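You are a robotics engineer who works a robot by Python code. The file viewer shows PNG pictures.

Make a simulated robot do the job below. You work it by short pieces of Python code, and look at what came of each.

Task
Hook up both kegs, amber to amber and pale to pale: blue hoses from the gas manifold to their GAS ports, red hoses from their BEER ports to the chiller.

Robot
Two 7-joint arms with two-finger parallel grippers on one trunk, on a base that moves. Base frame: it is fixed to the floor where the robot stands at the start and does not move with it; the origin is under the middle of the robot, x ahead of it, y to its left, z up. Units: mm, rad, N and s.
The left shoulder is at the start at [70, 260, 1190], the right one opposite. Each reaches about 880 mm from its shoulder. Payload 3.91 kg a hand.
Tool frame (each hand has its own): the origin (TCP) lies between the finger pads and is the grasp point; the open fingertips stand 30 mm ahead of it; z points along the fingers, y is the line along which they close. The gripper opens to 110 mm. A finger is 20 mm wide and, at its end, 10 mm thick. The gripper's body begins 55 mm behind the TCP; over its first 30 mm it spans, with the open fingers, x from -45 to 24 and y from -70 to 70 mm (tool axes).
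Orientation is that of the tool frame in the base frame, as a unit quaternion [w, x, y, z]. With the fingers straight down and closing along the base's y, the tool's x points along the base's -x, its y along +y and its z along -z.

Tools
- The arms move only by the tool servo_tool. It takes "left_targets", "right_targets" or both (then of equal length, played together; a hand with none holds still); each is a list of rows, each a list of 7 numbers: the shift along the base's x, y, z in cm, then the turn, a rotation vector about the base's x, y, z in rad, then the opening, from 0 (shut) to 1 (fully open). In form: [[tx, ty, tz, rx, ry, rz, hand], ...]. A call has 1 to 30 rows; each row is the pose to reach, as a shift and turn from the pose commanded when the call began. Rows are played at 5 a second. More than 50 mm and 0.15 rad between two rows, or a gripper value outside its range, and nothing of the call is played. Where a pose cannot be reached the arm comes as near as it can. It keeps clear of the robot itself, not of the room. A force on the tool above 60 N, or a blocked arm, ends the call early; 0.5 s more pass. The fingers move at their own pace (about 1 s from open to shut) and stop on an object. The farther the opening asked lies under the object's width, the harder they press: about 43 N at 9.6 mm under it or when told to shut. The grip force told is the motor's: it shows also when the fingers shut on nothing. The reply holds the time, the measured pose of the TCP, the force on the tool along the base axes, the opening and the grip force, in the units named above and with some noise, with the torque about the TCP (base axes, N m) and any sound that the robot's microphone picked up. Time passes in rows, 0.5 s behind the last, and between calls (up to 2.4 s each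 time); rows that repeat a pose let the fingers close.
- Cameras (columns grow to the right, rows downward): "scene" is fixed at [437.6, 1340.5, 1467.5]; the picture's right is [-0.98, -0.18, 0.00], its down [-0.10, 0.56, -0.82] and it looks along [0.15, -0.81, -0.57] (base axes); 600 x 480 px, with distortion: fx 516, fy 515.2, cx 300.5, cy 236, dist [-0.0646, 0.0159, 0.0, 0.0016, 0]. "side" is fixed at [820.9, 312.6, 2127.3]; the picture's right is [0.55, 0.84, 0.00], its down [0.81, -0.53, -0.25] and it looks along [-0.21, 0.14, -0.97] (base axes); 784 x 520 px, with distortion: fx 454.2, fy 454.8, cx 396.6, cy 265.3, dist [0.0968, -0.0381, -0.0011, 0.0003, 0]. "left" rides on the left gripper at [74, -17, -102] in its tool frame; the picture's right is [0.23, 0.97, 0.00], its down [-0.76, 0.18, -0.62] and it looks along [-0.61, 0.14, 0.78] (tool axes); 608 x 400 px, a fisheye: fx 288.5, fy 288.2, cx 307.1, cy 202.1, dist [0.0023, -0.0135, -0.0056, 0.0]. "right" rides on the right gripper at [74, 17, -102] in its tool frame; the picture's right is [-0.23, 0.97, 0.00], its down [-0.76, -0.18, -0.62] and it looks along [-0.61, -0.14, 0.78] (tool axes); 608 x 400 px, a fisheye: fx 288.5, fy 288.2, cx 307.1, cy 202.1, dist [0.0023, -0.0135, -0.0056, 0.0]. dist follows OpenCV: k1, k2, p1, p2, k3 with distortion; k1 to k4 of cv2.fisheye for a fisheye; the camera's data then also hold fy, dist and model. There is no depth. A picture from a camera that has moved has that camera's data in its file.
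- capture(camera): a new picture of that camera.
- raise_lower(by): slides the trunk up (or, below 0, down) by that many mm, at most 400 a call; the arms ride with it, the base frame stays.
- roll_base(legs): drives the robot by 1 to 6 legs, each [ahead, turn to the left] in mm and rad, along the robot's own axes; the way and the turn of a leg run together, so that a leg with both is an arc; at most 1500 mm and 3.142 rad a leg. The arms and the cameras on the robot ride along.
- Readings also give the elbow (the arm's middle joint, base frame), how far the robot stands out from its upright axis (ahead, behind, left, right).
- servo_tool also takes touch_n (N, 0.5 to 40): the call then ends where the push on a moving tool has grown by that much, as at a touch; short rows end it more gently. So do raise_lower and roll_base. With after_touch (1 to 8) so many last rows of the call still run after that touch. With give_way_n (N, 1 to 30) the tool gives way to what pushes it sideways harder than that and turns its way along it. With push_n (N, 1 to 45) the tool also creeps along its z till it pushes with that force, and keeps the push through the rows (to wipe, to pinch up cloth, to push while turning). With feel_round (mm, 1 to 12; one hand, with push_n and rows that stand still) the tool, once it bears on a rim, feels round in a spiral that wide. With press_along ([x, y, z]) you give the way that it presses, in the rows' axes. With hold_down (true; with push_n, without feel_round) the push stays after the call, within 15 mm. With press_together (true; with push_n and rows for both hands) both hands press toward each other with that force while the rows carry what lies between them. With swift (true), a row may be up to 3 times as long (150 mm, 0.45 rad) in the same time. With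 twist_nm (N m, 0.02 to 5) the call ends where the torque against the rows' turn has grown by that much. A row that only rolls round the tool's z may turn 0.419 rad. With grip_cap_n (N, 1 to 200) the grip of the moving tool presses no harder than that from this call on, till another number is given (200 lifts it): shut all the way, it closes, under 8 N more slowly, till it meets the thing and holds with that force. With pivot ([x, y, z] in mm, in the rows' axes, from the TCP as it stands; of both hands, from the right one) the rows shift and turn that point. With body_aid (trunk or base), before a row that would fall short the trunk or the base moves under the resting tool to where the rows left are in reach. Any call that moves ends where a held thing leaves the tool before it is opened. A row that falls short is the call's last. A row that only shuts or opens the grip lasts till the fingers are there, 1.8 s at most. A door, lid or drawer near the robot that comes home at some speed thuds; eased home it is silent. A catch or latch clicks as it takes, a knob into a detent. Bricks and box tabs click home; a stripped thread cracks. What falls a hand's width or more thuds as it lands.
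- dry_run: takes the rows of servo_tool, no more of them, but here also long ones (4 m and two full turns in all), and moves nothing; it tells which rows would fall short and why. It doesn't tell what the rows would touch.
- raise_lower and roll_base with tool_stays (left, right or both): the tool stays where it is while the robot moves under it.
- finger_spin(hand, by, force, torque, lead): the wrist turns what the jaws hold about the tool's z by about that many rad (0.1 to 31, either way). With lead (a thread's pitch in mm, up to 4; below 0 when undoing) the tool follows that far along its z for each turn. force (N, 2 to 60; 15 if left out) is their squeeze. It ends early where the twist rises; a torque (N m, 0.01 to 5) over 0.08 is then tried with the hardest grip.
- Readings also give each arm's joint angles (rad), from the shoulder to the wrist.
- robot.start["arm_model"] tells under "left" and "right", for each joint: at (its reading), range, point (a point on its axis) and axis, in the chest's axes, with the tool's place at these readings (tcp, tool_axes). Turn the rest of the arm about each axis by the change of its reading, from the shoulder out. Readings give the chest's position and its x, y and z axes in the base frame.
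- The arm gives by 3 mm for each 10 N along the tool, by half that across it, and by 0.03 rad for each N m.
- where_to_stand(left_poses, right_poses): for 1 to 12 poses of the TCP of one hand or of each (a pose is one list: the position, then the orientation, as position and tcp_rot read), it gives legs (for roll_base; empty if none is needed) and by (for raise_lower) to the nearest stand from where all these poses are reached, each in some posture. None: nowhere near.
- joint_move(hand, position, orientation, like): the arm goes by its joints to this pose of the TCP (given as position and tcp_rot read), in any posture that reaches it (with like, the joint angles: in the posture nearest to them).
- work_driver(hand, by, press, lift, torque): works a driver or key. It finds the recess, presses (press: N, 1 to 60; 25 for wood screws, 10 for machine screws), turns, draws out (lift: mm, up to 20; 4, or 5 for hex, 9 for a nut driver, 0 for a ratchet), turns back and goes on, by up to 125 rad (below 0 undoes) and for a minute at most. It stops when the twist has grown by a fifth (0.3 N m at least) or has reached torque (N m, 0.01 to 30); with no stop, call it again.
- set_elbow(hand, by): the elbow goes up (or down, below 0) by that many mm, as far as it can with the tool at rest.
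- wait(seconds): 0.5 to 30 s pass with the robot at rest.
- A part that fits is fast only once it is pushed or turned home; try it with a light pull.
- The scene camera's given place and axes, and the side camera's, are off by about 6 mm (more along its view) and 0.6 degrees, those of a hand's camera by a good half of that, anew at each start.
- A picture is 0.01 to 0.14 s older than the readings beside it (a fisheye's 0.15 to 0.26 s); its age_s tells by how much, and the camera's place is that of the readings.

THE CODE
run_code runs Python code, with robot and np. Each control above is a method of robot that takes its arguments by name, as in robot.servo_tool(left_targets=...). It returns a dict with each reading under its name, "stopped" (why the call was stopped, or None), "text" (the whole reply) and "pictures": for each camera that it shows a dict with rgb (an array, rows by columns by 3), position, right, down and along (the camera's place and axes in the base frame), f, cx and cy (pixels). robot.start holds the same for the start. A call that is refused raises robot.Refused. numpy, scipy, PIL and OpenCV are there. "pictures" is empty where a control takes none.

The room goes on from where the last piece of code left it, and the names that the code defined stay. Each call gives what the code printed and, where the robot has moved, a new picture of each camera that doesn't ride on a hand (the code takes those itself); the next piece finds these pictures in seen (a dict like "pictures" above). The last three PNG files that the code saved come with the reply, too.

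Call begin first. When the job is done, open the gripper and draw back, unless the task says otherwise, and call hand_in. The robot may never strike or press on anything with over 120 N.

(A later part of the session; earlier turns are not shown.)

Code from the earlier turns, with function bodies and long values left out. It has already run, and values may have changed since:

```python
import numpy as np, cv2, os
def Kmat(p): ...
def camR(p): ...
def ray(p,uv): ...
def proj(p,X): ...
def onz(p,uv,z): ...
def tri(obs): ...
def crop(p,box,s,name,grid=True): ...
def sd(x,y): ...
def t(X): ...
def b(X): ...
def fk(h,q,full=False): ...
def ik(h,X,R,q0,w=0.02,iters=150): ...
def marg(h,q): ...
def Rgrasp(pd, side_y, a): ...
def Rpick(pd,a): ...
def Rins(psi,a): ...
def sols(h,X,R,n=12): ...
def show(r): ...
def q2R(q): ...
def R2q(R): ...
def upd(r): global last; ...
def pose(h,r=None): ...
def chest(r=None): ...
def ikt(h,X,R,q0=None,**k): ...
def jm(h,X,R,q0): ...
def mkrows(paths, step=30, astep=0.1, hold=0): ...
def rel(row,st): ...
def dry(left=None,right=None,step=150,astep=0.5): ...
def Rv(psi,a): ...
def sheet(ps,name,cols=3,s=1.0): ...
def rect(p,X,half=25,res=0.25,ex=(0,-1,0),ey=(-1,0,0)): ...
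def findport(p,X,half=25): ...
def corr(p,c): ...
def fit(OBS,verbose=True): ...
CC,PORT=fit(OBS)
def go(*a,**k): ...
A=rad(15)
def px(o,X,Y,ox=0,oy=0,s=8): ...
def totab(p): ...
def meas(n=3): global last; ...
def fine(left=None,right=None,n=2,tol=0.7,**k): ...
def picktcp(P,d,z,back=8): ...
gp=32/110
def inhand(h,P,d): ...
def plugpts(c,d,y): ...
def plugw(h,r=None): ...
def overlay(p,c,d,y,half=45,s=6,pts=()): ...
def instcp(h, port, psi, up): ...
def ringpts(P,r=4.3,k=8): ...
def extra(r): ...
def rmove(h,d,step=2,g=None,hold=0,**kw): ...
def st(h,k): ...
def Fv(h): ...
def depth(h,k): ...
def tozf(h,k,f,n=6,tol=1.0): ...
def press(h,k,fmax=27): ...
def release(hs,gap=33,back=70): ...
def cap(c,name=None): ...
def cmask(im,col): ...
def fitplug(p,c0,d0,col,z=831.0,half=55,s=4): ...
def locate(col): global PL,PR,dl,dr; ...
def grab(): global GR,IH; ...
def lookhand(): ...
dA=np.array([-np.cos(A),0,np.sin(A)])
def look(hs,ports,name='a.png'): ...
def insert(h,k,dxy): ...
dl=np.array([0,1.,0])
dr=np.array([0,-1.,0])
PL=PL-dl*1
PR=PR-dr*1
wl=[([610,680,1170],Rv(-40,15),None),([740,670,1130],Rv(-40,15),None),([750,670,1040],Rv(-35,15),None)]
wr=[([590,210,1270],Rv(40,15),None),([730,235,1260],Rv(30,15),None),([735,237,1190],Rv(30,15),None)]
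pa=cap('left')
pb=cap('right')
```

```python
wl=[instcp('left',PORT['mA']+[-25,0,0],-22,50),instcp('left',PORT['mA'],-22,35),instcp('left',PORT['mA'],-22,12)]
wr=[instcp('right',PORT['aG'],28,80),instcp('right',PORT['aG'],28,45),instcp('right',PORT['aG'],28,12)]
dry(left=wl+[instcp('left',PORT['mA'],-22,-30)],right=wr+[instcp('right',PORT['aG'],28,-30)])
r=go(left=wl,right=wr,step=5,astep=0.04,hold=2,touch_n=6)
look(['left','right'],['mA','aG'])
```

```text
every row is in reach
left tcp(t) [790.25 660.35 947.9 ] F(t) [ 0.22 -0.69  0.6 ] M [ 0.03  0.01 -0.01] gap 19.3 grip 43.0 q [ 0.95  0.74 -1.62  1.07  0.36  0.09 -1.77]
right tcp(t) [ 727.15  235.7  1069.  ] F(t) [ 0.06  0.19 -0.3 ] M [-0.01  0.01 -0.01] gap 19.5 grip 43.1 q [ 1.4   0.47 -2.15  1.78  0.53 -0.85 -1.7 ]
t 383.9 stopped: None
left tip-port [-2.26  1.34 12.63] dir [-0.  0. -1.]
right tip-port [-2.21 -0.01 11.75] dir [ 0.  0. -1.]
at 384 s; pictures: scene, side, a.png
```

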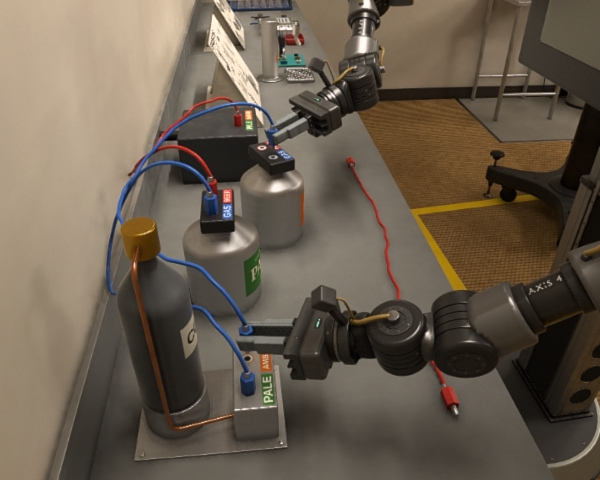

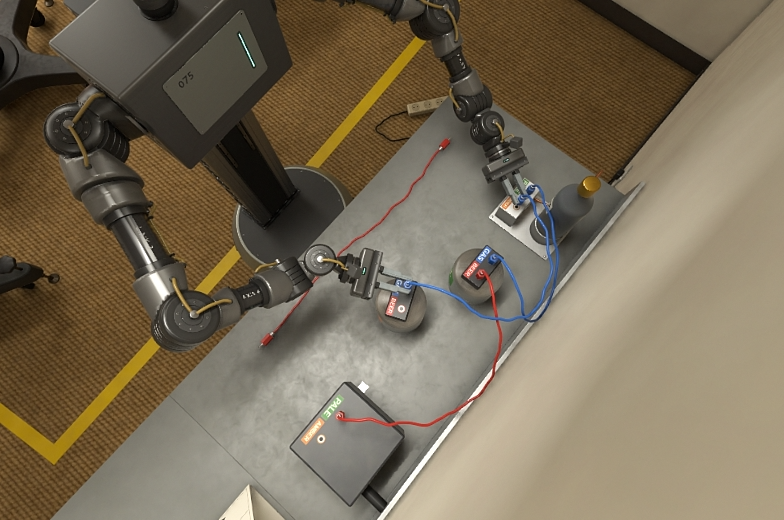

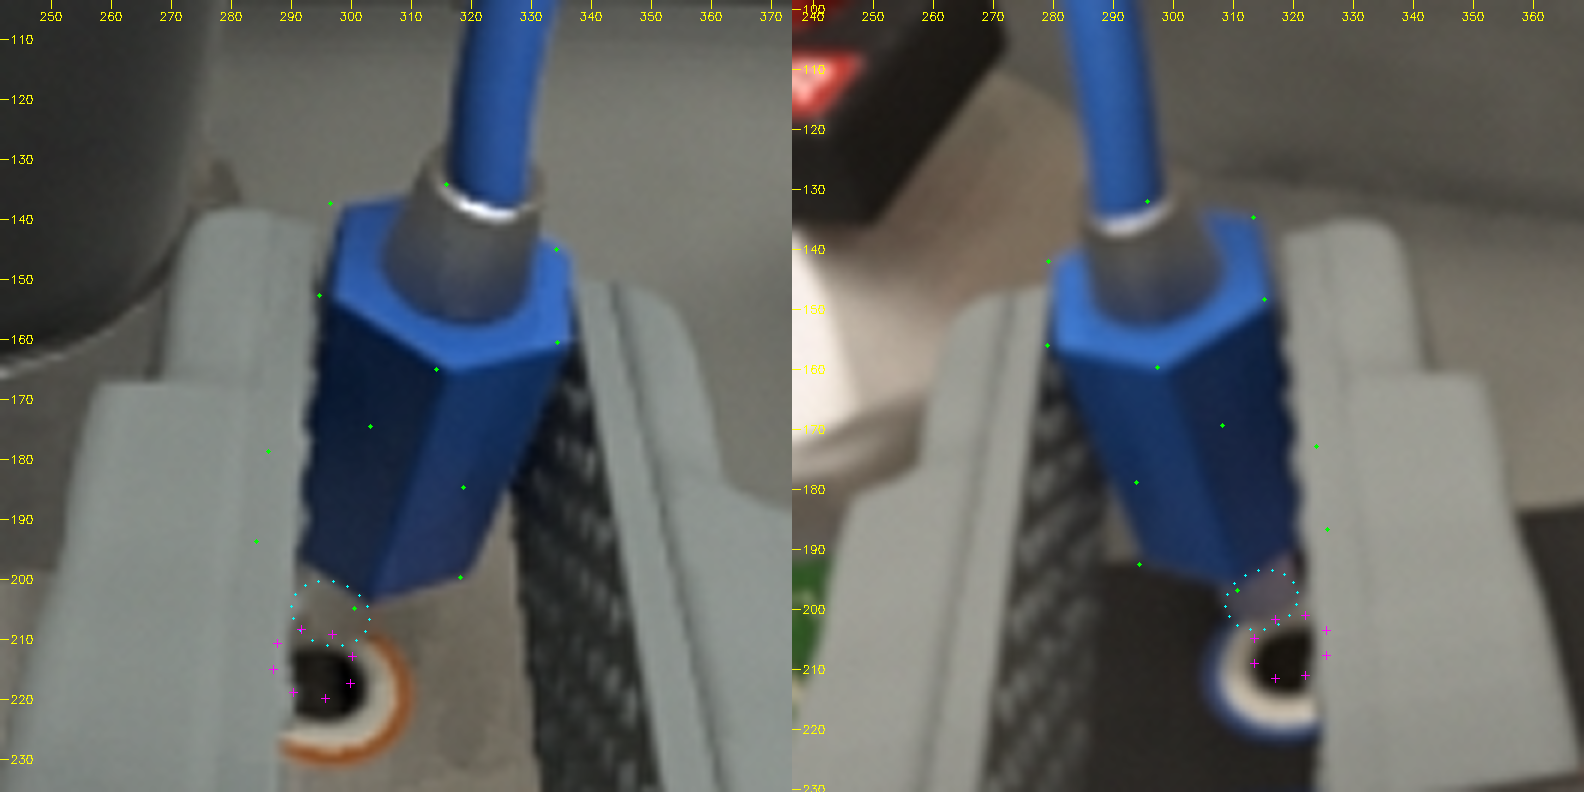

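```python
if insert('left','mA',(0.3,-0.1)): insert('right','aG',(0.3,-0.2))
look(['left','right'],['mA','aG'])
```

```text
left tip-port [-0.09  1.66  5.93] F [ 0.47  0.18 -0.7 ] M [ 0.02  0.04 -0.02] gap 19.3
left tip-port [-0.83  1.26 -3.54] F [-0.05 -1.96  3.5 ] M [-0.09  0.01 -0.05] gap 19.3
left tip-port [-0.01 -0.46 -6.65] F [-1.08 -1.56  5.7 ] M [-0.16 -0.04 -0.02] gap 19.3
left tip-port [-0.82 -0.54 -9.42] F [-0.06 -1.65  6.8 ] M [-0.12 -0.13 -0.05] gap 19.3
left tip-port [ -0.2   -0.43 -11.32] F [ 0.62 -0.39 10.  ] M [-0.08 -0.21  0.04] gap 19.3
left tip-port [ -0.88  -0.29 -12.1 ] F [-0.03 -0.82 13.  ] M [-0.15 -0.31 -0.01] gap 19.3
left tip-port [ -0.88  -0.28 -12.6 ] F [-2.28 -0.69 16.1 ] M [-0.15 -0.25 -0.07] gap 19.3
>> ['heard: snap']
left tip-port [ -0.09   0.45 -18.03] F [-1.47 -0.41 15.1 ] M [-0.08 -0.2  -0.05] gap 19.3
left tip-port [ -0.05   0.42 -18.14] F [-2.39 -0.35 20.6 ] M [-0.1  -0.16 -0.07] gap 19.3
left tip-port [  0.22   0.9  -15.47] F [ 1.06  1.15 -4.3 ] M [ 0.08 -0.01  0.05] gap 19.3
left tip-port [  0.2    0.82 -15.52] F [ 0.3 -0.4  6.3] M [-0.05 -0.09 -0.01] gap 19.3
left tip-port [  0.14   0.85 -15.52] F [-0.39 -0.62  3.2 ] M [-0.03 -0.08  0.  ] gap 19.3
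== mA snapped
right tip-port [-2.48 -1.17  4.59] F [ 0.04  0.51 -0.1 ] M [-0.    0.02 -0.02] gap 19.5
>> ["stopped in row 14 (right hand): the force on the tool changed by as much as was asked; the commanded pose now lies on the row's line, as far along as the tool got"]
right tip-port [-2.37  1.36 -4.45] F [-0.04  0.22 -0.4 ] M [0.   0.   0.06] gap 19.5
right tip-port [-0.3   0.18 -6.24] F [-0.73  0.    3.  ] M [ 0.03 -0.04 -0.02] gap 19.5
right tip-port [-1.51 -0.99 -8.6 ] F [-1.67 -1.08  6.6 ] M [-0.02 -0.06 -0.01] gap 19.5
right tip-port [ -0.94  -1.59 -10.77] F [-3.44 -2.54 12.3 ] M [ 0.08 -0.13 -0.06] gap 19.5
right tip-port [ -0.95  -1.63 -11.21] F [-1.42 -0.94 13.6 ] M [ 0.06 -0.22  0.  ] gap 19.5
>> ['heard: snap']
right tip-port [ -0.82  -1.56 -16.14] F [-1.89 -1.12 11.5 ] M [ 0.09 -0.15  0.01] gap 19.5
right tip-port [ -0.49  -0.05 -15.79] F [-3.22 -1.77 17.  ] M [ 0.02 -0.17  0.  ] gap 19.5
right tip-port [ -0.48   0.1  -15.8 ] F [-0.46 -1.22 22.2 ] M [ 0.07 -0.24  0.01] gap 19.5
right tip-port [ -0.64  -0.06 -15.8 ] F [-0.33  1.03 -1.3 ] M [0.04 0.05 0.05] gap 19.5
right tip-port [ -0.6   -0.01 -15.86] F [-1.5  -1.23 10.2 ] M [ 0.02 -0.02  0.02] gap 19.5
right tip-port [ -0.48  -0.08 -15.74] F [1.65 0.67 1.9 ] M [ 0.02 -0.03 -0.02] gap 19.5
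== aG snapped
left tip-port [  0.1    0.88 -15.54] dir [ 0. -0. -1.]
right tip-port [ -0.48  -0.08 -15.74] dir [ 0.01  0.01 -1.  ]
at 436 s; pictures: scene, side, a.png
```

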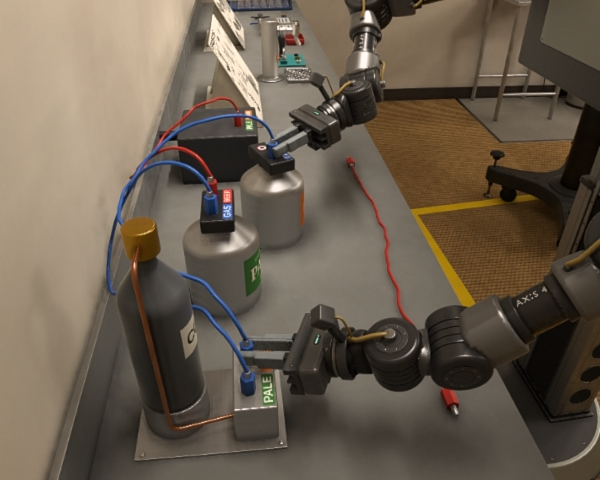

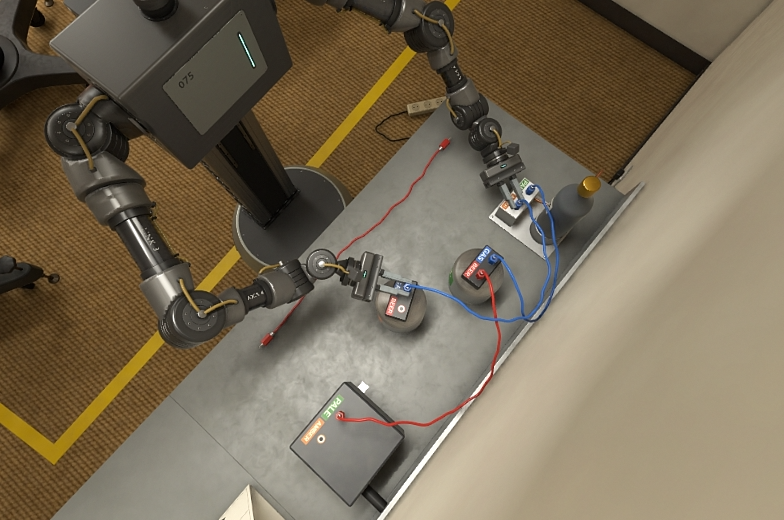

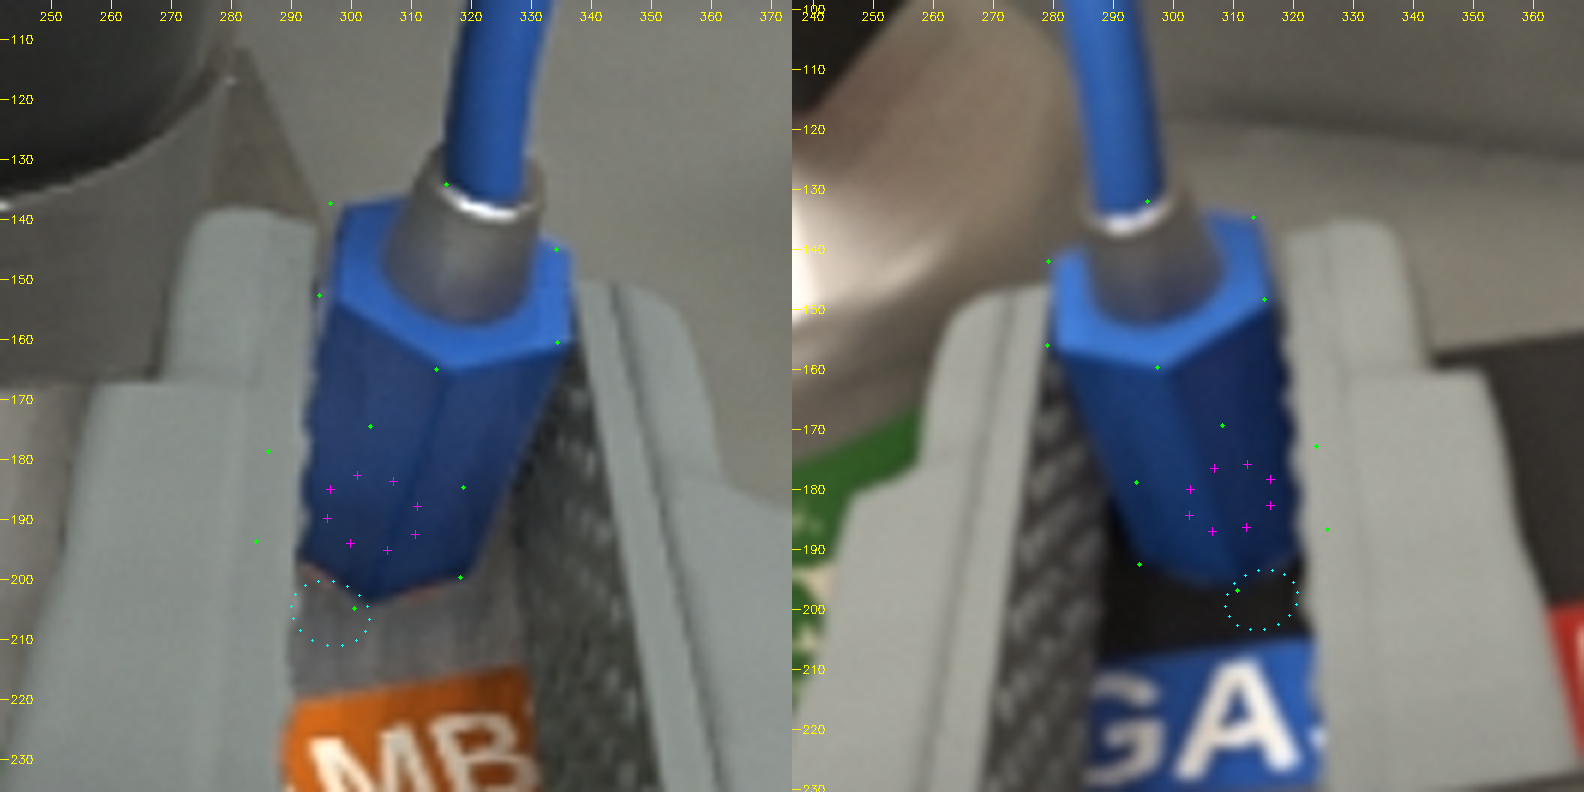

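```python
tozf('right','aG',-4,n=5);tozf('right','aG',10,n=3,tol=3);tozf('right','aG',2,n=3,tol=1.5)
r=release(['left','right'],gap=29,back=75)
pa=cap('left');pb=cap('right');sheet([pa,pb],'a.png',cols=2,s=1.2)
PL=np.array([515,700,831.]);PR=np.array([520,-87,831.]);dl=np.array([0,1.,0]);dr=np.array([0,-1.,0])
wl=[([620,720,1040],Rv(-35,25),gp),([530,710,1010],Rpick(dl,A),gp),(picktcp(PL,dl,895),Rpick(dl,A),gp)]
wr=[([590,80,1130],Rv(35,25),gp),([530,-60,1030],Rpick(dr,A),gp),(picktcp(PR,dr,895),Rpick(dr,A),gp)]
dry(left=wl+[(picktcp(PL,dl,850),None,None)],right=wr+[(picktcp(PR,dr,850),None,None)])
```

```text
right tip-port [ -0.58   0.01 -15.73] F [-1.36 -0.02 -3.9 ] M [-0.07  0.15 -0.01] gap 19.5
right tip-port [ -0.54  -0.01 -15.79] F [0.72 0.31 9.1 ] M [ 0.06 -0.1   0.03] gap 19.5
right tip-port [ -0.5    0.   -15.79] F [0.55 1.19 3.3 ] M [ 0.05 -0.05  0.01] gap 19.5
left tcp(t) [725.31 686.29 945.1 ] F(t) [ 0.28  0.23 -0.3 ] M [0.01 0.03 0.04] gap 29.5 grip 0.1 q [ 0.86  0.91 -1.62  1.3   0.44  0.04 -1.83]
right tcp(t) [ 662.97  199.36 1066.1 ] F(t) [-0.26  0.91  0.  ] M [-0.01 -0.03 -0.01] gap 29.5 grip 0.2 q [ 1.26  0.6  -2.12  2.    0.83 -0.87 -2.09]
t 450.6 stopped: None
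every row is in reach
at 451 s; pictures: scene, side, a.png
```

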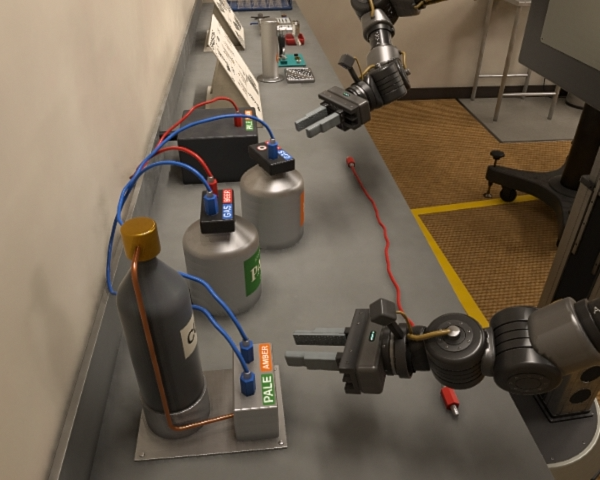

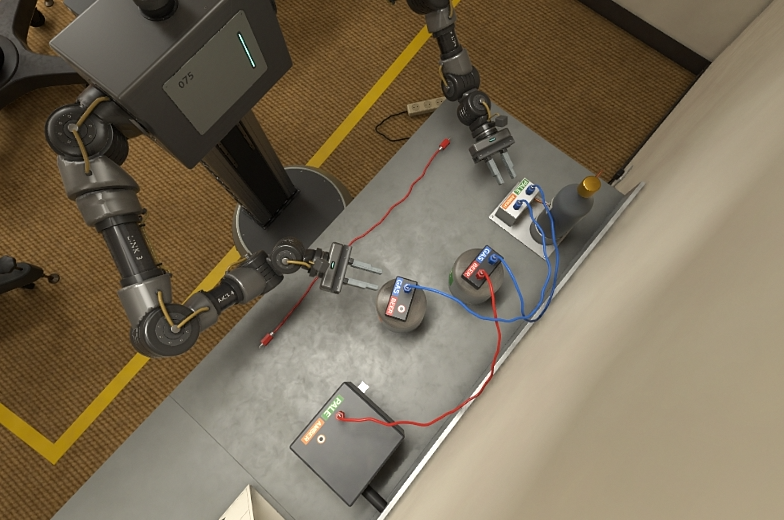

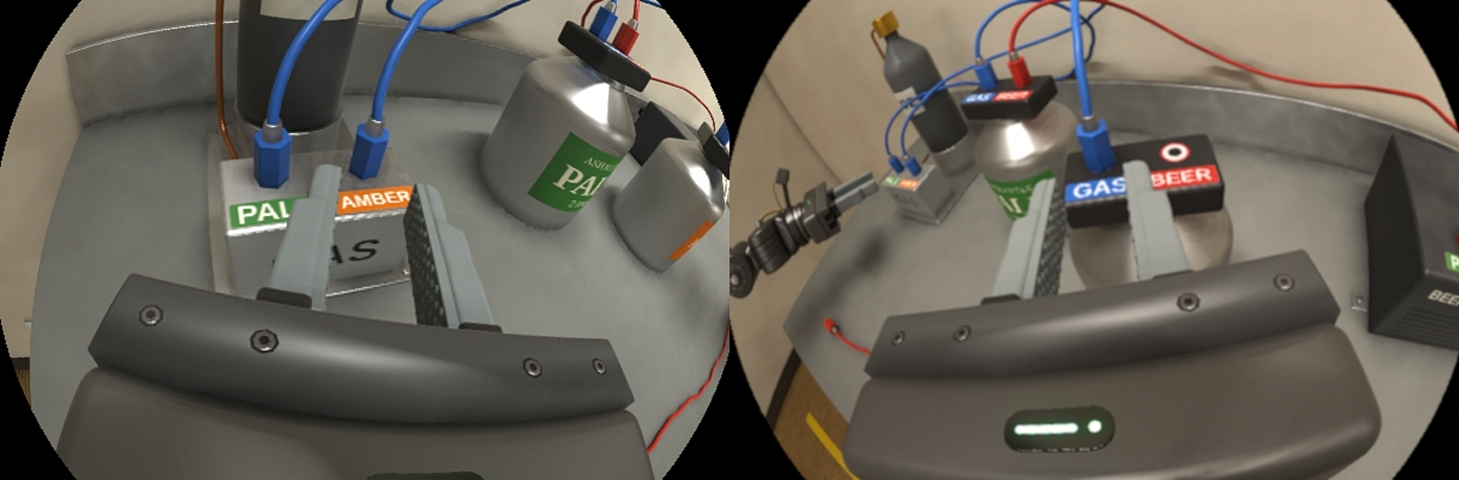

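```python
r=go(left=wl,right=wr,step=22,astep=0.09,hold=3)
locate('red')
```

```text
!! off right [-1.24  2.22  2.4 ] 0.01
left tcp(t) [515.5  690.97 897.  ] F(t) [ 0.36 -0.21  0.6 ] M [-0.01 -0.02 -0.01] gap 32.4 grip 0.0 q [ 1.47  0.71 -2.17  1.74 -1.15 -0.33 -2.13]
right tcp(t) [518.76 -76.78 897.4 ] F(t) [ 0.05  1.24 -0.5 ] M [0.02 0.04 0.01] gap 32.4 grip 0.2 q [ 1.5   0.68 -2.25  1.84 -1.14 -0.34 -1.93]
t 458.4 stopped: None
fit [513.75 698.81 831.  ] [0.02 1.   0.  ] bias -1.15 rms 0.91
fit [520.75 -87.24 831.  ] [ 0.01 -1.    0.  ] bias -1.69 rms 0.92
at 458 s; pictures: scene, side, a.png, b.png
```

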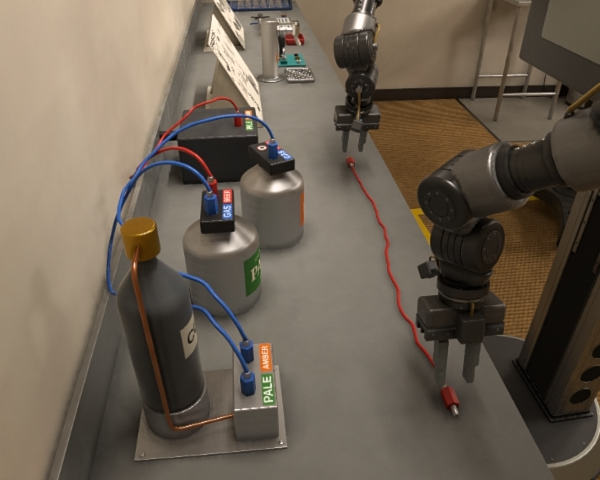

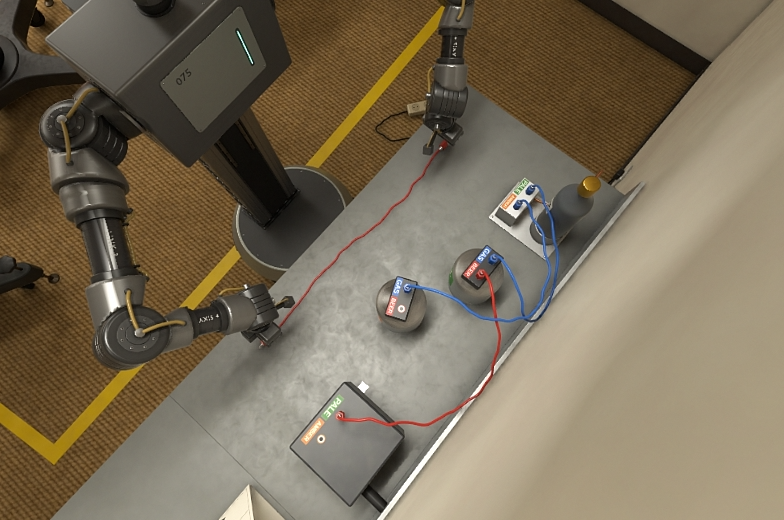

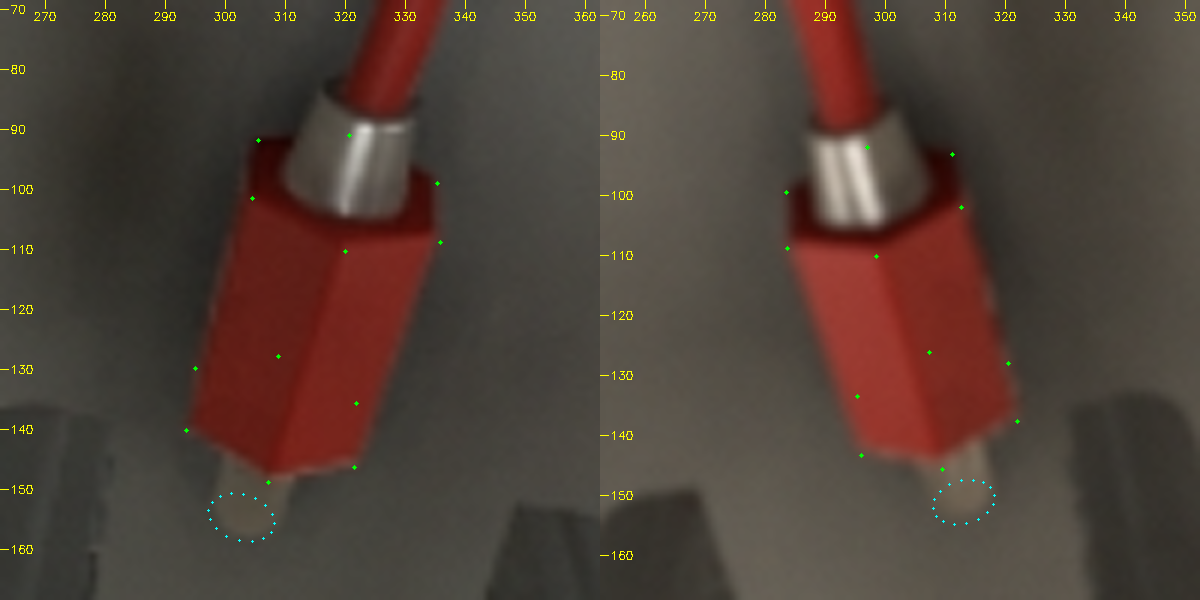

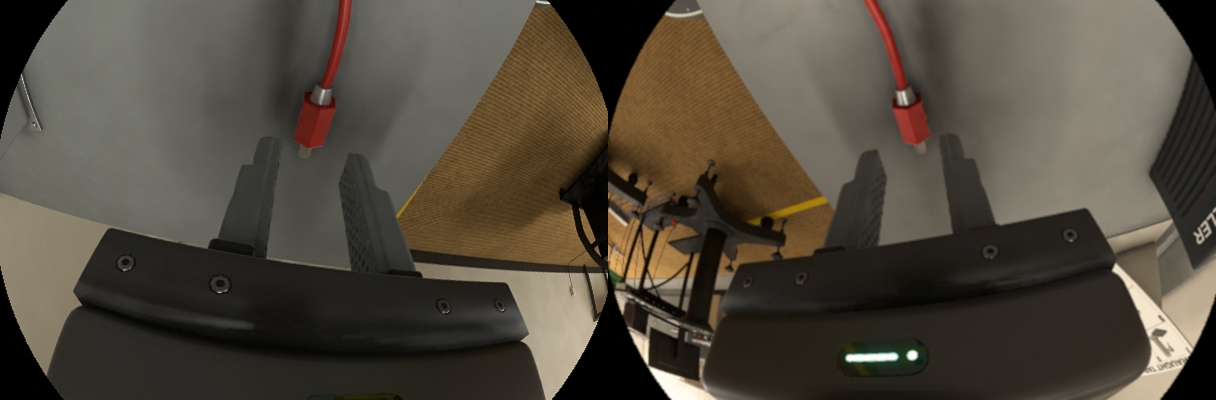

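```python
PL=PL-dl*1.3;PR=PR-dr*1.3
if grab():
    IH={'left':(np.array([-2.1,0,23.0]),dA),'right':(np.array([-1.5,0,22.5]),dA)}
    lookhand()
wl=[([530,660,1000],None,None),([590,560,1170],Rv(-35,15),None),([610,300,1200],Rv(-30,15),None),instcp('left',PORT['aB'],3,130)]
wr=[([535,-65,1000],None,None),([590,-50,1170],Rv(35,15),None),([620,-180,1180],Rv(25,15),None),instcp('right',PORT['cA'],10,170)]
dry(left=wl+[instcp('left',PORT['aB'],3,-30)],right=wr+[instcp('right',PORT['cA'],10,-30)])
```

```text
!! off right [ 1.35 -1.24 -3.3 ] 0.006
>> ["stopped in row 11 (left hand): the force on the tool changed by as much as was asked; the commanded pose now lies on the row's line, as far along as the tool got"]
left touch at [512.34 689.08 852.  ] True
>> ["stopped in row 11 (right hand): the force on the tool changed by as much as was asked; the commanded pose now lies on the row's line, as far along as the tool got"]
right touch at [523.07 -79.18 851.8 ] True
left tcp(t) [512.82 690.71 852.8 ] F(t) [-0.06 -0.19  0.2 ] M [-0.03  0.06 -0.01] gap 19.6 grip 43.4 q [ 1.37  0.67 -2.18  1.64 -1.06 -0.36 -2.2 ]
right tcp(t) [521.14 -77.58 854.3 ] F(t) [0.15 0.89 0.5 ] M [ 0.01  0.02 -0.02] gap 19.3 grip 42.6 q [ 1.36  0.67 -2.18  1.71 -1.09 -0.38 -2.04]
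t 468.2 stopped: None
{'left': (array([-0.91,  0.  , 22.82]), array([-0.97,  0.  ,  0.26])), 'right': (array([-2.04,  0.  , 24.67]), array([-0.97,  0.  ,  0.26]))}
every row is in reach
at 470 s; pictures: scene, side, a.png
```

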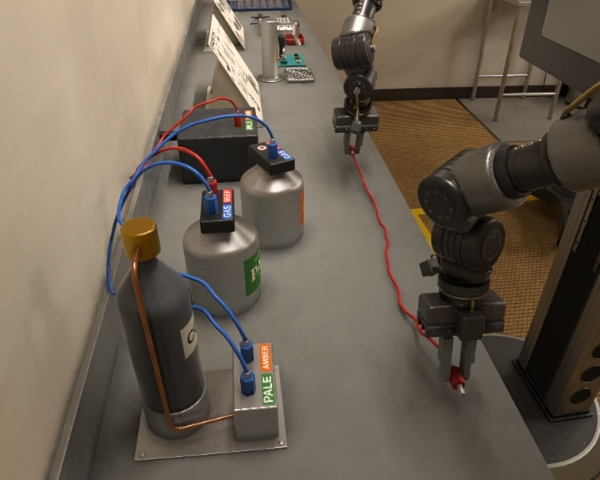

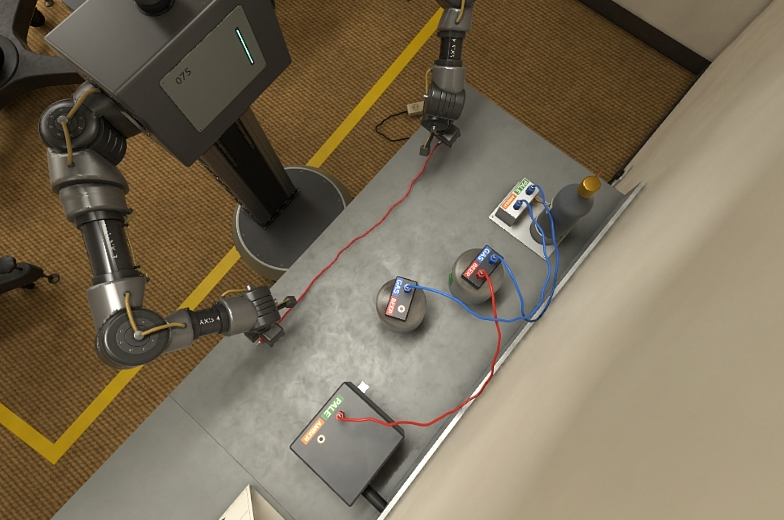

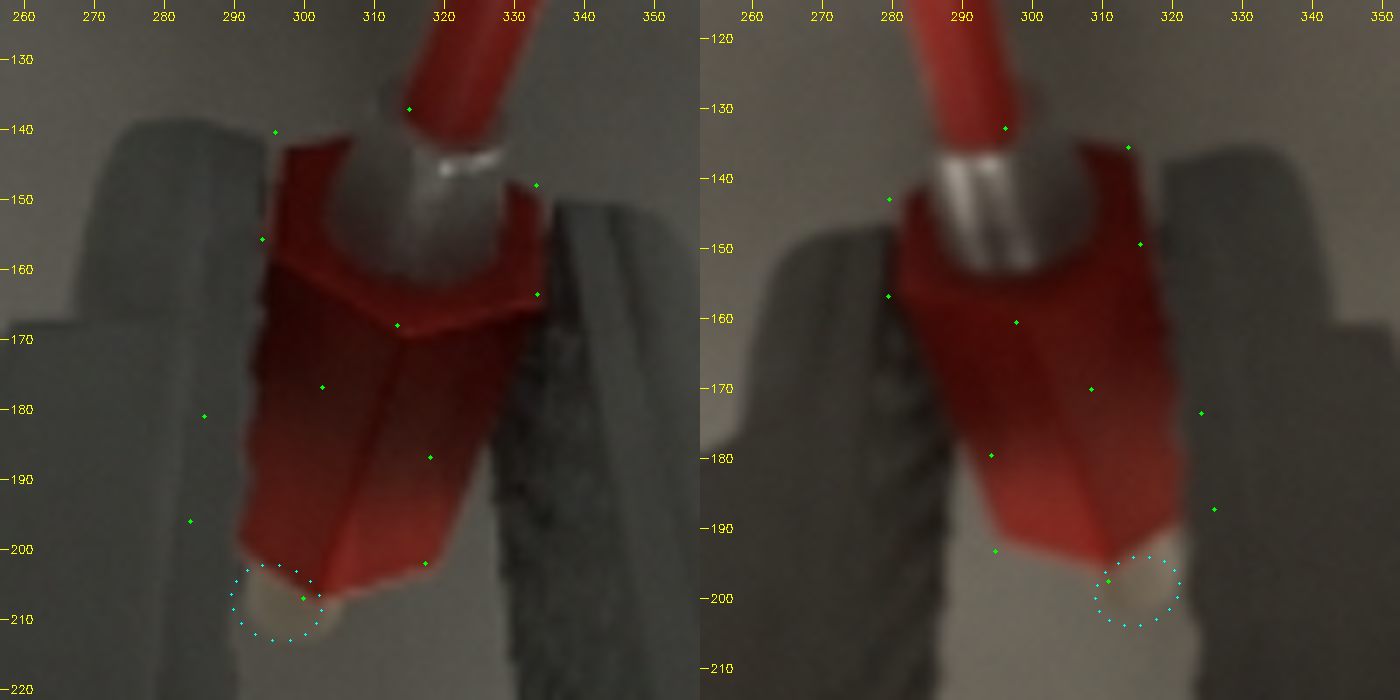

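```python
IH['right']=(np.array([-1.0,0,22.6]),dA);IH['left']=(np.array([-2.5,0,23.0]),dA)
r=go(left=wl,right=wr,step=15,astep=0.07,hold=2)
if not r['stopped']:
    r=go(left=instcp('left',PORT['aB'],5,50),right=instcp('right',PORT['cA'],10,60),step=6,hold=2,touch_n=6)
pa=cap('left');pb=cap('right');sheet([pa,pb],'a.png',cols=2,s=1.3)
```

```text
!! off left [ 0.24 -0.39 -2.97] 0.007
!! off right [-2.7  -1.23 -1.84] 0.0
left tcp(t) [ 746.79  198.25 1185.7 ] F(t) [ 1.13  0.3  -0.5 ] M [-0.02  0.02 -0.01] gap 19.6 grip 42.8 q [ 1.3  -0.1  -1.58  1.39  0.04 -1.5  -1.6 ]
right tcp(t) [ 795.75 -160.33 1157.4 ] F(t) [ 0.92 -0.79 -0.1 ] M [-0.04  0.01 -0.01] gap 19.3 grip 42.4 q [ 1.41  1.16 -1.8   1.59  0.12 -0.3  -1.57]
t 485.4 stopped: None
left tcp(t) [ 748.08  195.89 1109.  ] F(t) [-0.33 -0.42 -0.3 ] M [-0.03  0.02 -0.01] gap 19.6 grip 43.0 q [ 1.26 -0.15 -1.77  1.25  0.11 -1.45 -1.46]
right tcp(t) [ 797.48 -159.06 1048.6 ] F(t) [-0.47 -0.18  0.2 ] M [-0.06  0.02  0.  ] gap 19.3 grip 42.9 q [ 1.17  1.03 -1.81  1.38  0.37 -0.23 -1.61]
t 490.7 stopped: None
at 491 s; pictures: scene, side, a.png
```

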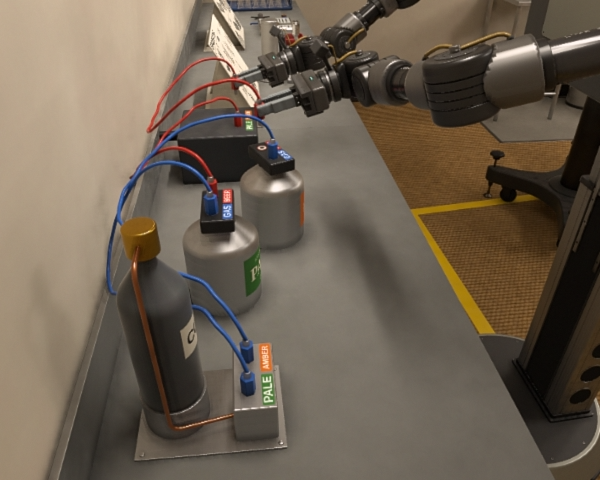

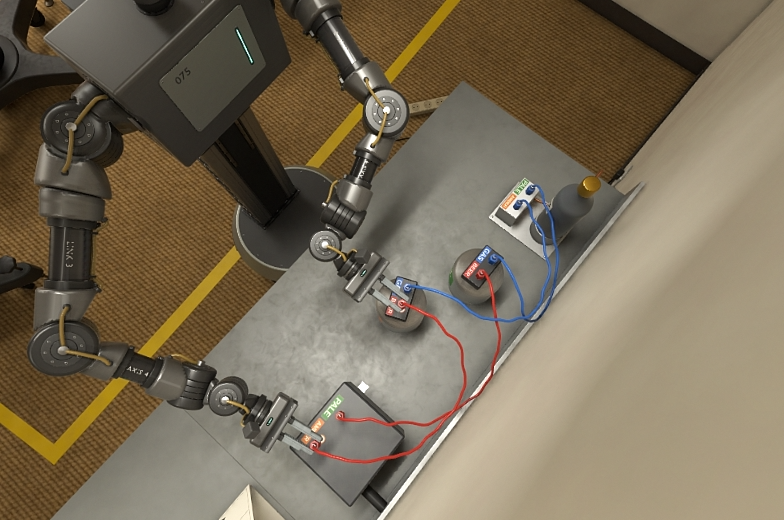

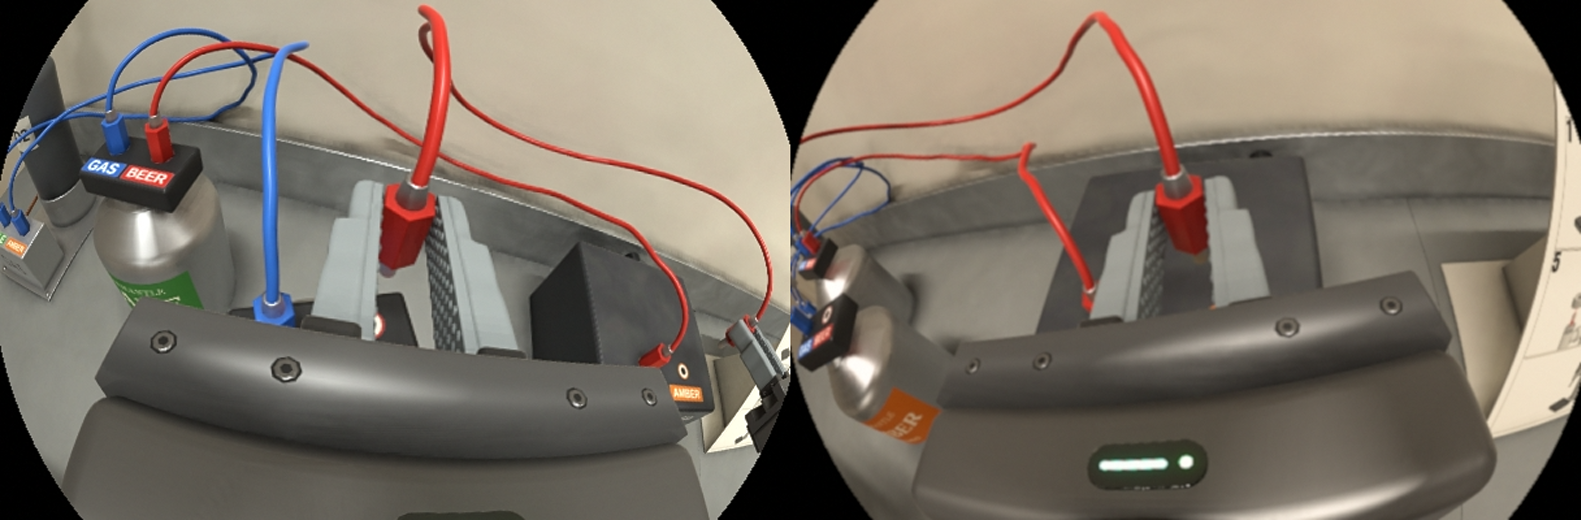

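```python
r=go(left=instcp('left',PORT['aB'],10,12),right=instcp('right',PORT['cA'],10,12),step=4,astep=0.02,hold=2,touch_n=5)
look(['left','right'],['aB','cA'])
```

```text
!! off right [1.34 0.83 3.42] 0.0
left tcp(t) [ 746.83  198.03 1072.6 ] F(t) [-0.43 -0.4  -0.4 ] M [-0.03  0.07  0.02] gap 19.6 grip 43.0 q [ 1.2  -0.21 -1.82  1.11  0.13 -1.46 -1.42]
right tcp(t) [ 799.57 -158.31 1004.2 ] F(t) [-0.03 -0.1   0.8 ] M [-0.03 -0.01  0.03] gap 19.3 grip 42.7 q [ 1.08  0.95 -1.84  1.24  0.47 -0.18 -1.59]
t 493.9 stopped: None
left tip-port [-0.3   1.85 13.43] dir [-0. -0. -1.]
right tip-port [ 1.33  0.83 15.41] dir [-0. -0. -1.]
at 494 s; pictures: scene, side, a.png
```

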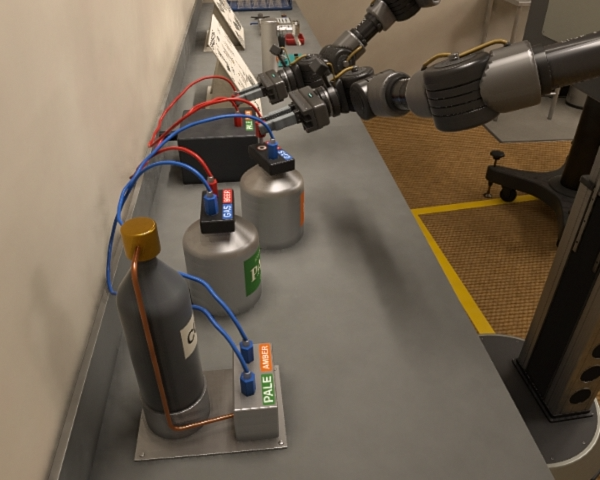

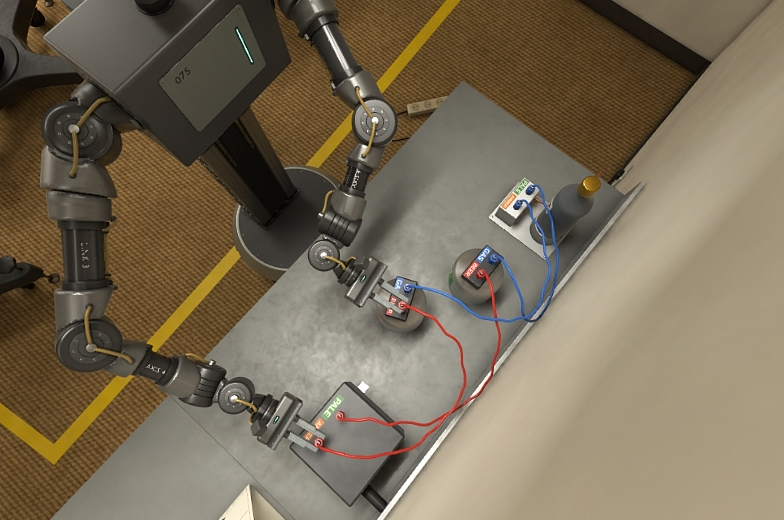

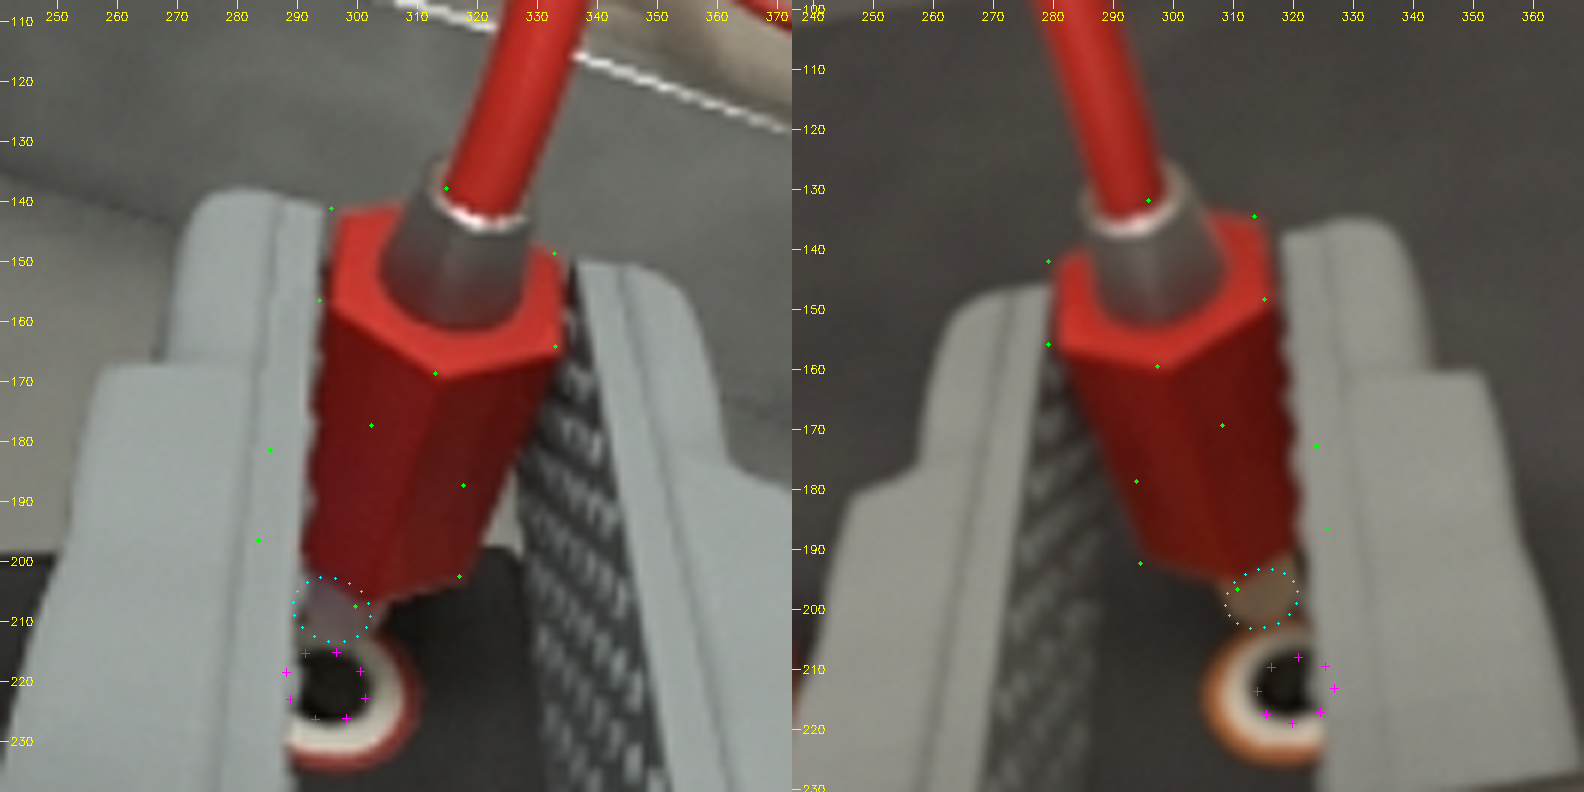

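```python
def insert(h,k,dxy):
    rmove(h,[dxy[0],dxy[1],-7],hold=1);st(h,k)
    rmove(h,[0,0,-13],step=1,touch_n=4,hold=2);st(h,k)
    ok=press(h,k)
    if ok:
        tozf(h,k,-4,n=8);tozf(h,k,10,n=3,tol=3);tozf(h,k,2,n=3,tol=1.5)
    print('==',k,'snapped' if ok else 'NO SNAP');return ok
if insert('left','aB',(0.3,-1.6)): insert('right','cA',(-1.0,0.2))
look(['left','right'],['aB','cA'])
```

```text
left tip-port [ 0.56 -0.59  4.33] F [-0.11 -0.38 -0.9 ] M [0.02 0.06 0.  ] gap 19.6
>> ["stopped in row 11 (left hand): the force on the tool changed by as much as was asked; the commanded pose now lies on the row's line, as far along as the tool got"]
left tip-port [-1.77  0.55 -2.56] F [0.76 0.09 1.4 ] M [0.02 0.02 0.01] gap 19.6
left tip-port [-2.5   1.31 -5.29] F [-0.26  2.68  3.6 ] M [ 0.12 -0.04  0.08] gap 19.6
left tip-port [-1.85  0.26 -8.51] F [0.03 0.82 6.7 ] M [ 0.06 -0.14  0.03] gap 19.6
left tip-port [-1.6  -0.57 -9.41] F [ 0.74  2.18 13.3 ] M [ 0.09 -0.34  0.04] gap 19.6
left tip-port [-1.6  -0.6  -9.83] F [-0.75  2.09 14.4 ] M [ 0.12 -0.3   0.05] gap 19.6
>> ['heard: snap']
left tip-port [ -2.36  -0.03 -13.67] F [-0.15  0.56 11.3 ] M [ 0.07 -0.25  0.  ] gap 19.6
left tip-port [ -2.35   0.05 -13.78] F [-0.67  0.92 17.9 ] M [ 0.1  -0.33  0.01] gap 19.6
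left tip-port [ -2.41  -0.01 -13.65] F [-0.87 -0.48 -4.1 ] M [-0.08  0.13 -0.02] gap 19.6
left tip-port [ -2.37  -0.09 -13.8 ] F [0.85 1.84 9.8 ] M [ 0.1  -0.25 -0.01] gap 19.6
left tip-port [ -2.37  -0.06 -13.73] F [ 1.34 -0.39  2.  ] M [ 0.03 -0.15 -0.01] gap 19.6
== aB snapped
right tip-port [ 0.9  -0.05  8.21] F [ 0.55  0.46 -0.1 ] M [-0.06  0.01  0.01] gap 19.3
>> ["stopped in row 10 (right hand): the force on the tool changed by as much as was asked; the commanded pose now lies on the row's line, as far along as the tool got"]
right tip-port [-0.45 -0.55  1.12] F [-3.2  0.1  0.5] M [-0.02  0.06  0.05] gap 19.3
right tip-port [-0.53 -0.55  0.13] F [-3.7 -0.9  5.4] M [-0.    0.02  0.02] gap 19.3
right tip-port [-2.19 -0.24 -4.31] F [-4.9  -3.26  5.3 ] M [-0.06  0.05 -0.04] gap 19.3
right tip-port [-1.7  -1.44 -7.58] F [-1.67 -1.08  5.4 ] M [-0.01 -0.06 -0.01] gap 19.3
right tip-port [-2.13 -0.21 -8.11] F [-3.04 -0.78 10.2 ] M [ 0.   -0.14 -0.01] gap 19.3
right tip-port [-1.36 -1.87 -9.95] F [-5.65 -1.17 13.3 ] M [-0.03 -0.1   0.04] gap 19.3
right tip-port [ -1.35  -1.76 -10.28] F [-3.49 -0.55 13.9 ] M [ 0.01 -0.18 -0.05] gap 19.3
>> ['heard: snap']
right tip-port [ -1.19   0.59 -13.48] F [-3.82 -0.97 15.5 ] M [-0.04 -0.14  0.01] gap 19.3
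right tip-port [ -1.12   0.61 -13.48] F [-1.82 -1.97 17.9 ] M [-0.   -0.16 -0.02] gap 19.3
right tip-port [ -2.6   -0.51 -14.08] F [ 2.1   0.43 -3.2 ] M [-0.    0.06  0.07] gap 19.3
right tip-port [ -2.63  -0.51 -14.17] F [-2.61 -1.12  9.2 ] M [ 0.   -0.17  0.  ] gap 19.3
right tip-port [ -2.45  -0.6  -14.13] F [ 0.8  -0.13  2.6 ] M [ 0.02 -0.12 -0.03] gap 19.3
== cA snapped
left tip-port [ -2.47  -0.03 -13.73] dir [ 0.01 -0.   -1.  ]
right tip-port [ -2.45  -0.6  -14.13] dir [ 0.01  0.   -1.  ]
at 552 s; pictures: scene, side, a.png
```

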